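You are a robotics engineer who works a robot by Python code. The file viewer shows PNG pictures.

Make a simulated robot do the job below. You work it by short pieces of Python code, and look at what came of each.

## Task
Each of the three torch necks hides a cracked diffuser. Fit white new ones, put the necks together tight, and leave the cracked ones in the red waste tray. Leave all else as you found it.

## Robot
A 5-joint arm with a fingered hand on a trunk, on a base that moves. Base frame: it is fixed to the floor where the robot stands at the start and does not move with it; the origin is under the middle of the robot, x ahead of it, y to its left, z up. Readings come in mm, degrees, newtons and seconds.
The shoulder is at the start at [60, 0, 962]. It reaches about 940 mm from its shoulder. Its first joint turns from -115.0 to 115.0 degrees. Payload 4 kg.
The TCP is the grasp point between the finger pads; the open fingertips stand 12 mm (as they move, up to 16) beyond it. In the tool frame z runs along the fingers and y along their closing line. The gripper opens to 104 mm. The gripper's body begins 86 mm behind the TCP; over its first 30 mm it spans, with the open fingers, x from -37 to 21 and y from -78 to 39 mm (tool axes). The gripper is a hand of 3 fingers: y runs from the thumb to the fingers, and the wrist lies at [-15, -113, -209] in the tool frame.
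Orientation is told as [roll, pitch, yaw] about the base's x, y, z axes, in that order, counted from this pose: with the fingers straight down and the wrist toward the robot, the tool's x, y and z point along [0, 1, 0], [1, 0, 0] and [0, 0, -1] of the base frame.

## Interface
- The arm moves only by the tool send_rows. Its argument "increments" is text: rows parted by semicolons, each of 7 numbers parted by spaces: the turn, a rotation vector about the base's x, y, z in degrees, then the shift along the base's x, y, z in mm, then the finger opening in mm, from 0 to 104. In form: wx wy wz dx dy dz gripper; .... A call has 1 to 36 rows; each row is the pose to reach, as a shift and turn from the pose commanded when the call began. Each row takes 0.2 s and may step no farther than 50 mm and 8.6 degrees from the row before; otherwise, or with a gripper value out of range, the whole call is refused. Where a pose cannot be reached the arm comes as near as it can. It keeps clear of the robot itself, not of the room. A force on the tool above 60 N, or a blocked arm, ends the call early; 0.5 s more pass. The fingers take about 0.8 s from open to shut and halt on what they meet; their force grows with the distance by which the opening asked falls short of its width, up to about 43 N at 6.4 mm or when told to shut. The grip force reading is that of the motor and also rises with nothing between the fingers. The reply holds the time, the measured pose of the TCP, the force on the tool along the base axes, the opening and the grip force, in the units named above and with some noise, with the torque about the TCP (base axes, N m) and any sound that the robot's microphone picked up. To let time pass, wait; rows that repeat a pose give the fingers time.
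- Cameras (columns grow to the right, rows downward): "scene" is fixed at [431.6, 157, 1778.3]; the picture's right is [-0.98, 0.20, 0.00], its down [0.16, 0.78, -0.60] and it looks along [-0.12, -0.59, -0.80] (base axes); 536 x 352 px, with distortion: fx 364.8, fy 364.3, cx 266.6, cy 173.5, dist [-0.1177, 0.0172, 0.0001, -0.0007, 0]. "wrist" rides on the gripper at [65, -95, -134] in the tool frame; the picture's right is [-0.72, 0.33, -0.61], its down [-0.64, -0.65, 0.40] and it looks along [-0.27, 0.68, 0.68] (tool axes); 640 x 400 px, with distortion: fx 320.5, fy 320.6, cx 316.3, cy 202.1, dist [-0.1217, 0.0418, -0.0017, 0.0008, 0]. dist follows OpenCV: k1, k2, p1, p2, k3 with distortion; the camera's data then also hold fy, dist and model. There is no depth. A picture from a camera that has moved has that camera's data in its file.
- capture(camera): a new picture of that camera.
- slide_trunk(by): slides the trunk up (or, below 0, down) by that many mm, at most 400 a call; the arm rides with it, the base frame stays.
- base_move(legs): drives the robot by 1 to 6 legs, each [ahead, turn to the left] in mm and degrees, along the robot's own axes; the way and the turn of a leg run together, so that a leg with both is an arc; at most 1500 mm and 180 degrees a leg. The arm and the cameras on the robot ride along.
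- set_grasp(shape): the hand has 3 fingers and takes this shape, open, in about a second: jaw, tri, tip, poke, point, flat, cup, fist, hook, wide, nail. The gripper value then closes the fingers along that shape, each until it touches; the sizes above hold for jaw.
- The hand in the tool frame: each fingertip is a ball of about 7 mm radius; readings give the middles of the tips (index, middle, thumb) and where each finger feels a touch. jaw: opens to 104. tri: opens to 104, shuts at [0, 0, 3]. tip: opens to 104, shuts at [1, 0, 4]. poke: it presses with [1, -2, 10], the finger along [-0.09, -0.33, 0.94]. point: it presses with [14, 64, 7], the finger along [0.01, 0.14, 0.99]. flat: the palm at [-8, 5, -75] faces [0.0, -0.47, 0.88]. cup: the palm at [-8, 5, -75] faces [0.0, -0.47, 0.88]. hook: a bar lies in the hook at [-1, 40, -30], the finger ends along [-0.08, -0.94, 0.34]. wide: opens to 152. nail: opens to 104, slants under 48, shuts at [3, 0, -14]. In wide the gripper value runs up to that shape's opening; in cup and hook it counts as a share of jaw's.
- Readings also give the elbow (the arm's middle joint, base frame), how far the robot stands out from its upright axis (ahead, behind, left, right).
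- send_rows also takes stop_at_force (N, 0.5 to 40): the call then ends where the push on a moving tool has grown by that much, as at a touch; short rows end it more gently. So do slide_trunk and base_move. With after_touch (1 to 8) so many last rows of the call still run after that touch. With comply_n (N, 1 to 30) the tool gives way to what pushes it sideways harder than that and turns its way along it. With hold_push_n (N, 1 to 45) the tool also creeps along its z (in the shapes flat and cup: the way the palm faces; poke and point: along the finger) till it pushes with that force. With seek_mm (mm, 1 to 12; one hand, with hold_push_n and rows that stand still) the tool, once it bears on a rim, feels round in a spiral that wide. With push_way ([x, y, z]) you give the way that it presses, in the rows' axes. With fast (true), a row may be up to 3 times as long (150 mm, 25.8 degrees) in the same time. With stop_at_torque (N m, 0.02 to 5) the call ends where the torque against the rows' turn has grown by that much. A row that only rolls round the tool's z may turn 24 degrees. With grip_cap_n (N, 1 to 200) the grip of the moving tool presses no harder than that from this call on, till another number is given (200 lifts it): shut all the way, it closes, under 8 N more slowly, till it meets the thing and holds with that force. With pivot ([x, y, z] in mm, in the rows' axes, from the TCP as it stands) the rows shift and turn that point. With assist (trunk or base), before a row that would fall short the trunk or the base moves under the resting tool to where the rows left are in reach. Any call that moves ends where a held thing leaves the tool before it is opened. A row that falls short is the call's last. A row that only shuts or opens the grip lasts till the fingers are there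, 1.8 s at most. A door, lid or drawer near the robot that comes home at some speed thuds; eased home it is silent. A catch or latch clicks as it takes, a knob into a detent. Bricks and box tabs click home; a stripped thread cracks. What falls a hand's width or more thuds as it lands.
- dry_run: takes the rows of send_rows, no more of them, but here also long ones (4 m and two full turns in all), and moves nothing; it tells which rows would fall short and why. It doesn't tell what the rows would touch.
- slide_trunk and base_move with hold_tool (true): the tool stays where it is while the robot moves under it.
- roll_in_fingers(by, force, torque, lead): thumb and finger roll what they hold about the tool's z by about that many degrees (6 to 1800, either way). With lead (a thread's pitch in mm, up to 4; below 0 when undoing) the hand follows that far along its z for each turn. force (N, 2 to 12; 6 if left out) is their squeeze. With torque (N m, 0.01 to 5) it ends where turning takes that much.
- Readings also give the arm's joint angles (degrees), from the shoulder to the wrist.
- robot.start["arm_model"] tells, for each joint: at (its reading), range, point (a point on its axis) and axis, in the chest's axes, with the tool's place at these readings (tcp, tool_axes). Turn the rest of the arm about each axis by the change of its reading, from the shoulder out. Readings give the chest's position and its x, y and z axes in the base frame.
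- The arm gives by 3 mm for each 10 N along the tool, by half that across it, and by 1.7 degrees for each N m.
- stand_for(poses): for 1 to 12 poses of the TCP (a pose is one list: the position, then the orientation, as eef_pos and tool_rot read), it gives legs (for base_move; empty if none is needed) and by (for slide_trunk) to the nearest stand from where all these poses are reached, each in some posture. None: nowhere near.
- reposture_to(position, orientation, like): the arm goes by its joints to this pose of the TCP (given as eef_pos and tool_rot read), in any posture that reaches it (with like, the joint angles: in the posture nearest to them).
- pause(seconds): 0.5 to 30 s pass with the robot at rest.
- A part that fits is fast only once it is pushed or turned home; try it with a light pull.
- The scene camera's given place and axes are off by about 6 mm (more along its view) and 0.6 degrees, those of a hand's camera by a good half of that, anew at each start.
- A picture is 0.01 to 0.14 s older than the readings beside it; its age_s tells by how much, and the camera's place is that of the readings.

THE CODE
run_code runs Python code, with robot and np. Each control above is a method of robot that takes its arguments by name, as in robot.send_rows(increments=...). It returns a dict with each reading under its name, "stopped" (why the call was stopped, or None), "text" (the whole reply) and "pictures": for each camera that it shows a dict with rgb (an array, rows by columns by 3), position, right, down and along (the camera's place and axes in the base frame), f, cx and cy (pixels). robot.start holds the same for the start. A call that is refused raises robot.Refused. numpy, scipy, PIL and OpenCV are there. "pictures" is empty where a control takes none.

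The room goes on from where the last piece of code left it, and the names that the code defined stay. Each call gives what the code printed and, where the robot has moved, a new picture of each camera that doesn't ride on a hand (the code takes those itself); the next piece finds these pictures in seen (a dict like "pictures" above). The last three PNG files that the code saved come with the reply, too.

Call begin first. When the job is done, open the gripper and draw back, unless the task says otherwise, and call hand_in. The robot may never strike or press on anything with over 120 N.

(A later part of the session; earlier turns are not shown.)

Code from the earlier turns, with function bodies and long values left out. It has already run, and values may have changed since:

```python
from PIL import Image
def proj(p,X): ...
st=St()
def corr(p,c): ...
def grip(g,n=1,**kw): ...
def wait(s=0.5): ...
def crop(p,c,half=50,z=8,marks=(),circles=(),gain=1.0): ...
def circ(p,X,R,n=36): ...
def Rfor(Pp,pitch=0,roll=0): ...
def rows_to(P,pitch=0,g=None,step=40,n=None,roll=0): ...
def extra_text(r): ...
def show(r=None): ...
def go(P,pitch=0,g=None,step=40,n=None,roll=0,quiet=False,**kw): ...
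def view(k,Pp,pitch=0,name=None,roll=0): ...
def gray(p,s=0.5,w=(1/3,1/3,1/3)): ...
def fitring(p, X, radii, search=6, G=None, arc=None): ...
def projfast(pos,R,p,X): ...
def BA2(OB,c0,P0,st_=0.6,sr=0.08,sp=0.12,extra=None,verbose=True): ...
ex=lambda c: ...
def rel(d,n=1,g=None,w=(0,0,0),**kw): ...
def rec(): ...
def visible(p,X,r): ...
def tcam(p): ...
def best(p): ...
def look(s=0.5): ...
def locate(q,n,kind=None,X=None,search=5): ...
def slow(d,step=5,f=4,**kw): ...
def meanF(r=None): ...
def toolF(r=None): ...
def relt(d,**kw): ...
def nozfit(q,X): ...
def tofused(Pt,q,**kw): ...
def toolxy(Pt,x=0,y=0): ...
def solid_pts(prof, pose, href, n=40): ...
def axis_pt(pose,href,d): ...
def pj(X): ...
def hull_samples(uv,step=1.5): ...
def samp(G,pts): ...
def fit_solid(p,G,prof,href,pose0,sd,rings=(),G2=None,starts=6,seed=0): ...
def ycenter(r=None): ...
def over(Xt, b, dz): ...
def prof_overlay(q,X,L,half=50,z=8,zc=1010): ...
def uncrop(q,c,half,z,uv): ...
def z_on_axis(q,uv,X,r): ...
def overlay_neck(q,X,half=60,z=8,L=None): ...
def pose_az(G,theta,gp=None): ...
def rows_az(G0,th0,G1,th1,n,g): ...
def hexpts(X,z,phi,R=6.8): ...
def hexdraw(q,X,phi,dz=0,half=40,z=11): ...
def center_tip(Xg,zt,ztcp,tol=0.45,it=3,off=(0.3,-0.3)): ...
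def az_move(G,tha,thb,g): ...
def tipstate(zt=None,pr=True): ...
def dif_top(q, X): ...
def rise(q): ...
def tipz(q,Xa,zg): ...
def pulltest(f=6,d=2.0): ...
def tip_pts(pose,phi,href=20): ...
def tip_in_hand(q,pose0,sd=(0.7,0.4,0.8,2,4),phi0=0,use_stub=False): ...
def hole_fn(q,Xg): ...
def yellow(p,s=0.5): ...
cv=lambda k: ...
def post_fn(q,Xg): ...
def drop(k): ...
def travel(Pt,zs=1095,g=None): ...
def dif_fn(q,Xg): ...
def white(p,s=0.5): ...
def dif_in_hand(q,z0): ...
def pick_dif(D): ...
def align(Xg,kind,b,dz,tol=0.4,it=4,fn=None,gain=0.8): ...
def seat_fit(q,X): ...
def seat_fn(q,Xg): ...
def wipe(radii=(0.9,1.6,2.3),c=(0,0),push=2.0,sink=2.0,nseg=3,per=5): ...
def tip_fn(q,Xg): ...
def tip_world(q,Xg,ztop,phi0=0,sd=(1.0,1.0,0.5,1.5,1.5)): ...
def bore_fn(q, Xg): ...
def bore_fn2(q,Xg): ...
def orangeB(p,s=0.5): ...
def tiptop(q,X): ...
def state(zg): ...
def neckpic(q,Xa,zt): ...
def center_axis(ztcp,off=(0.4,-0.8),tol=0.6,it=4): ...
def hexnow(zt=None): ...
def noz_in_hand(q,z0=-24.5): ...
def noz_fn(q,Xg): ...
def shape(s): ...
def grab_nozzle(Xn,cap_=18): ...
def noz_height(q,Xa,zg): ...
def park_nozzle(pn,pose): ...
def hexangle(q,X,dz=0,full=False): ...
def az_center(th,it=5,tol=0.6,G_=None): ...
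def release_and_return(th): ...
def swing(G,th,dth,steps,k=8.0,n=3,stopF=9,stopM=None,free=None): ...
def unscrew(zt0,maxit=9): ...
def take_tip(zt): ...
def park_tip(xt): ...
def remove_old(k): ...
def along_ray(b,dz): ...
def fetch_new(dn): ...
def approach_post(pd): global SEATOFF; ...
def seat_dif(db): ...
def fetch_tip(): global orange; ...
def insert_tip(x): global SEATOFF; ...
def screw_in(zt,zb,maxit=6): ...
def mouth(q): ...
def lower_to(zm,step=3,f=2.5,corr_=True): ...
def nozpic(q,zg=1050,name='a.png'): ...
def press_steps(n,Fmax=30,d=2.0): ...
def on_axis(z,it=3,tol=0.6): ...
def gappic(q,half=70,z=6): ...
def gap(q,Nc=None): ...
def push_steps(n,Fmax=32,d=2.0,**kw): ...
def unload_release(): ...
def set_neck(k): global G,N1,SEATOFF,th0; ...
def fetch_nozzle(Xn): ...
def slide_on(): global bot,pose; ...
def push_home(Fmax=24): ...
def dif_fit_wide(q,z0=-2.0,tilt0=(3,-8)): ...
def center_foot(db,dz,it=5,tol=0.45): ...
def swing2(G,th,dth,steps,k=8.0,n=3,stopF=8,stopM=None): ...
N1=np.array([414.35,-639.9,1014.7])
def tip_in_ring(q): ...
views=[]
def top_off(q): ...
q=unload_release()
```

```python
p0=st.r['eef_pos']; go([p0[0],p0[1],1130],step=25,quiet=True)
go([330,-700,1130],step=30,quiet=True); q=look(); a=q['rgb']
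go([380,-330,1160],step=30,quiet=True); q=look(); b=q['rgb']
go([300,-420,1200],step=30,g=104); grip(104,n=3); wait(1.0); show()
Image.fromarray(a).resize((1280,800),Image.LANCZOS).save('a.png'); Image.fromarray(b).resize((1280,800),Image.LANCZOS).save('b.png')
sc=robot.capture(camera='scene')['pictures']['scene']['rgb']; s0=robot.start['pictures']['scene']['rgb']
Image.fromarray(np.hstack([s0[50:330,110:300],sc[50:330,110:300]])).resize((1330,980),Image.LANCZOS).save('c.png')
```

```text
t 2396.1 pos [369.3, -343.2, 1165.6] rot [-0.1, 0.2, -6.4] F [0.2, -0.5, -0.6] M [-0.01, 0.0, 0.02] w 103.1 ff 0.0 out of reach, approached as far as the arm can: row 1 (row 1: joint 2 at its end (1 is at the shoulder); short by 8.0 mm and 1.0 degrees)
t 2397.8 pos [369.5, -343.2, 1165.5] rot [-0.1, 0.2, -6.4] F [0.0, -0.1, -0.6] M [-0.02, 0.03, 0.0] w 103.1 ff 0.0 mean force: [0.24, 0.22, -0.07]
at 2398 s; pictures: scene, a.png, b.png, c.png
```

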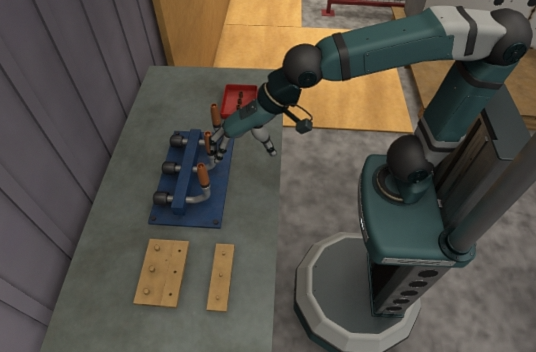

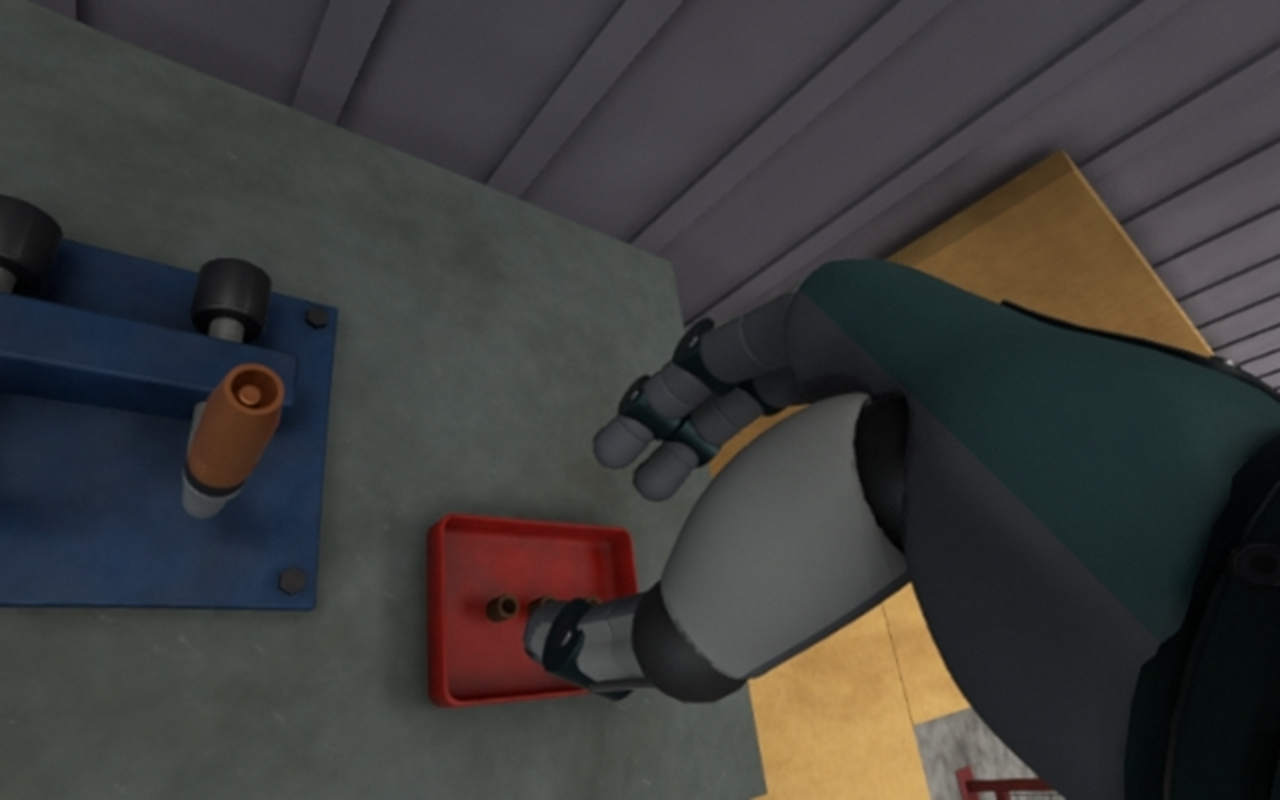

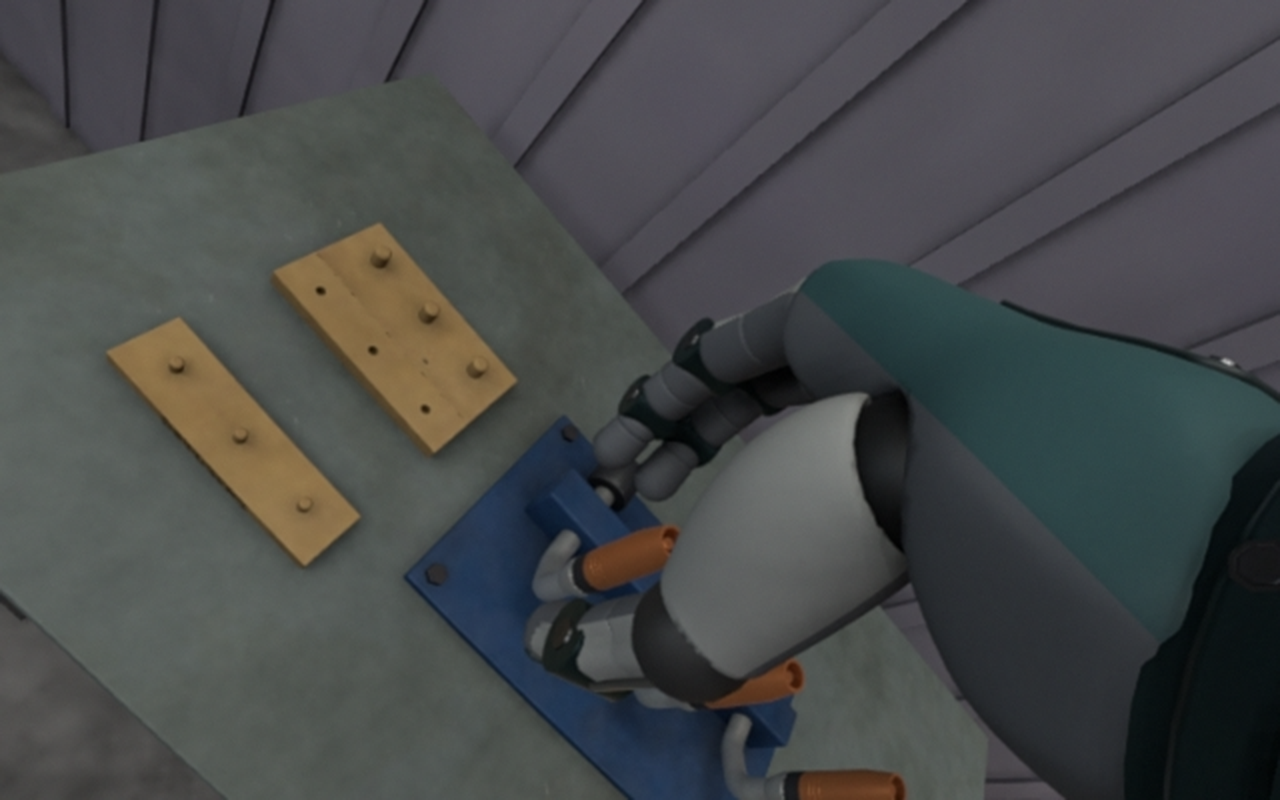

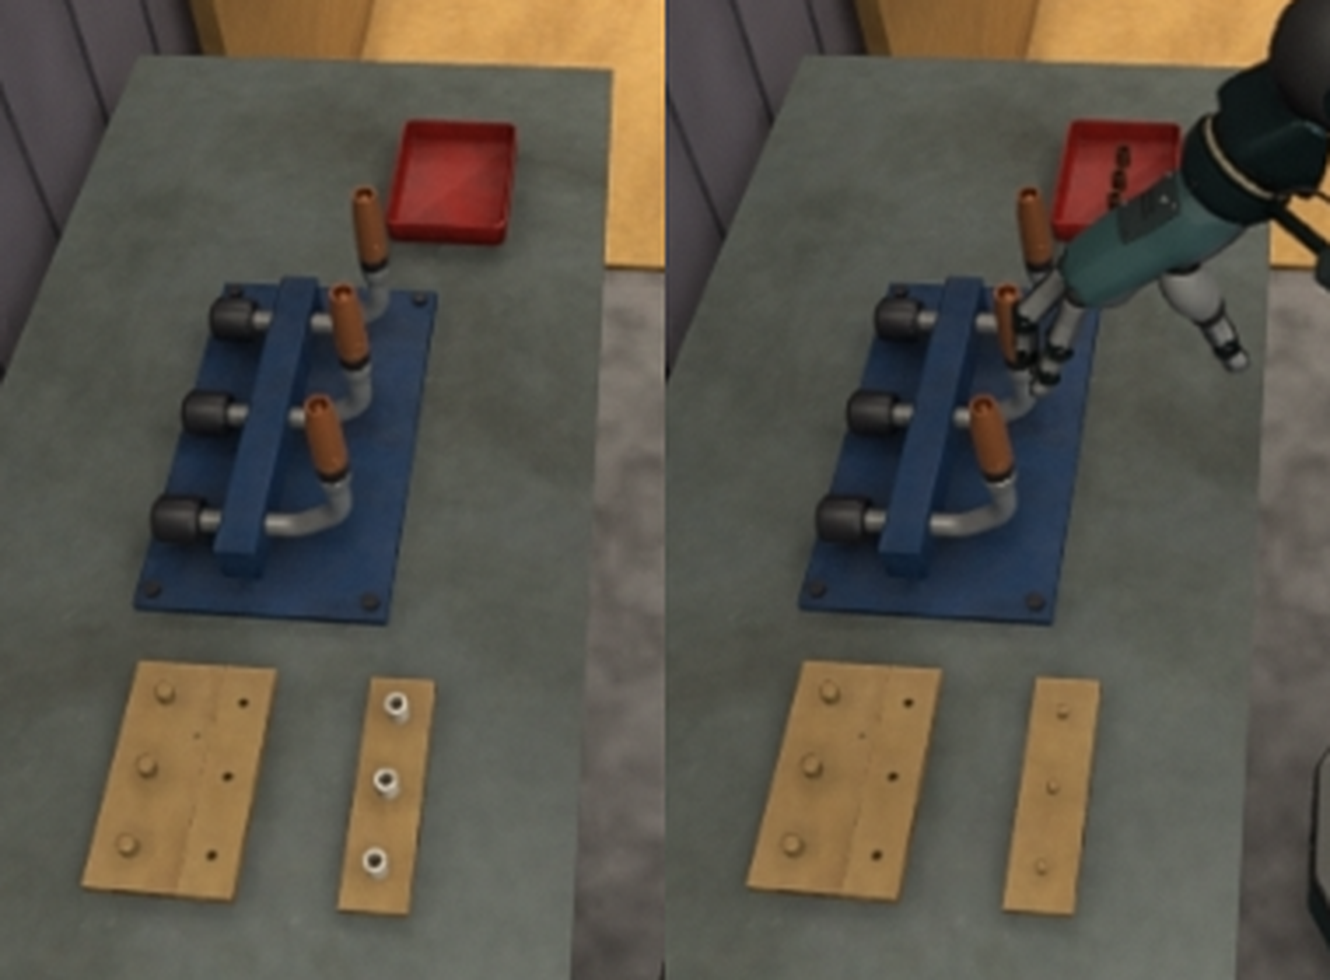

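```python
go([400,-200,1165],step=30,quiet=True); go([340,-20,1165],step=30); wait(1.0)
sc=robot.capture(camera='scene')['pictures']['scene']['rgb']
Image.fromarray(np.hstack([s0[70:240,135:280],sc[70:240,135:280]])).resize((1450,850),Image.LANCZOS).save('c.png')
```

```text
t 2401.4 pos [340.4, -18.2, 1162.9] rot [0.0, -0.3, 36.7] F [-0.4, 0.5, 0.2] M [0.0, -0.03, 0.01] w 103.1 ff 0.1
at 2402 s; pictures: scene, c.png
```

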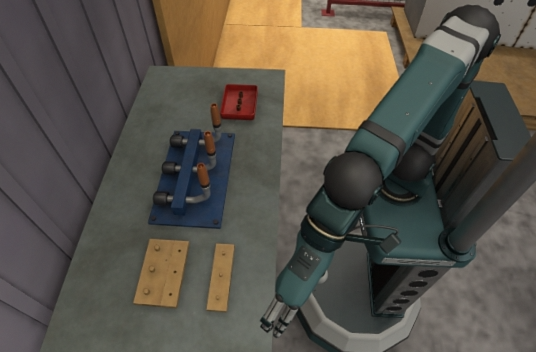

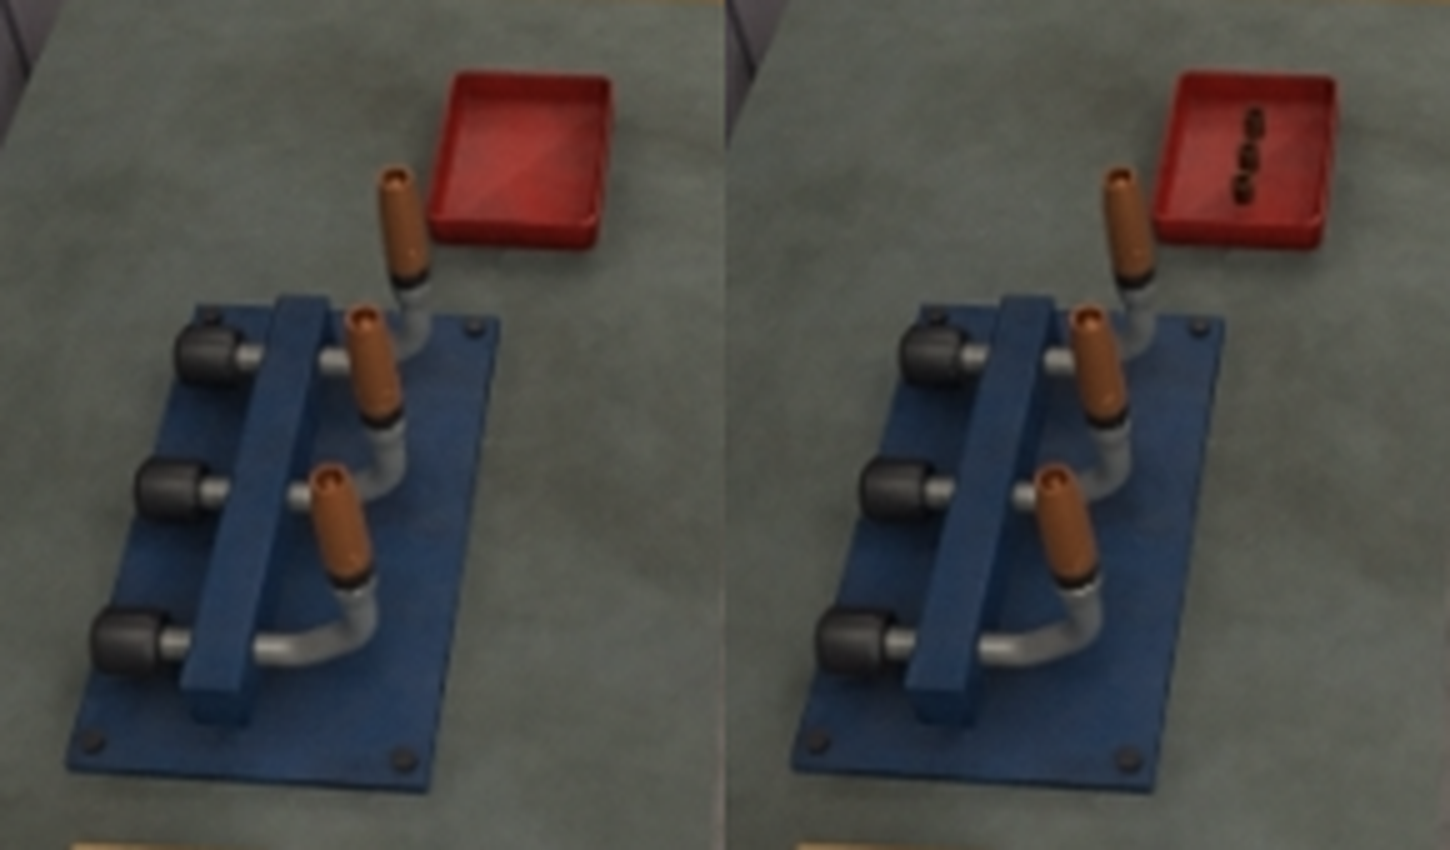

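Request:
hand_in()

```text
Handed in.
```

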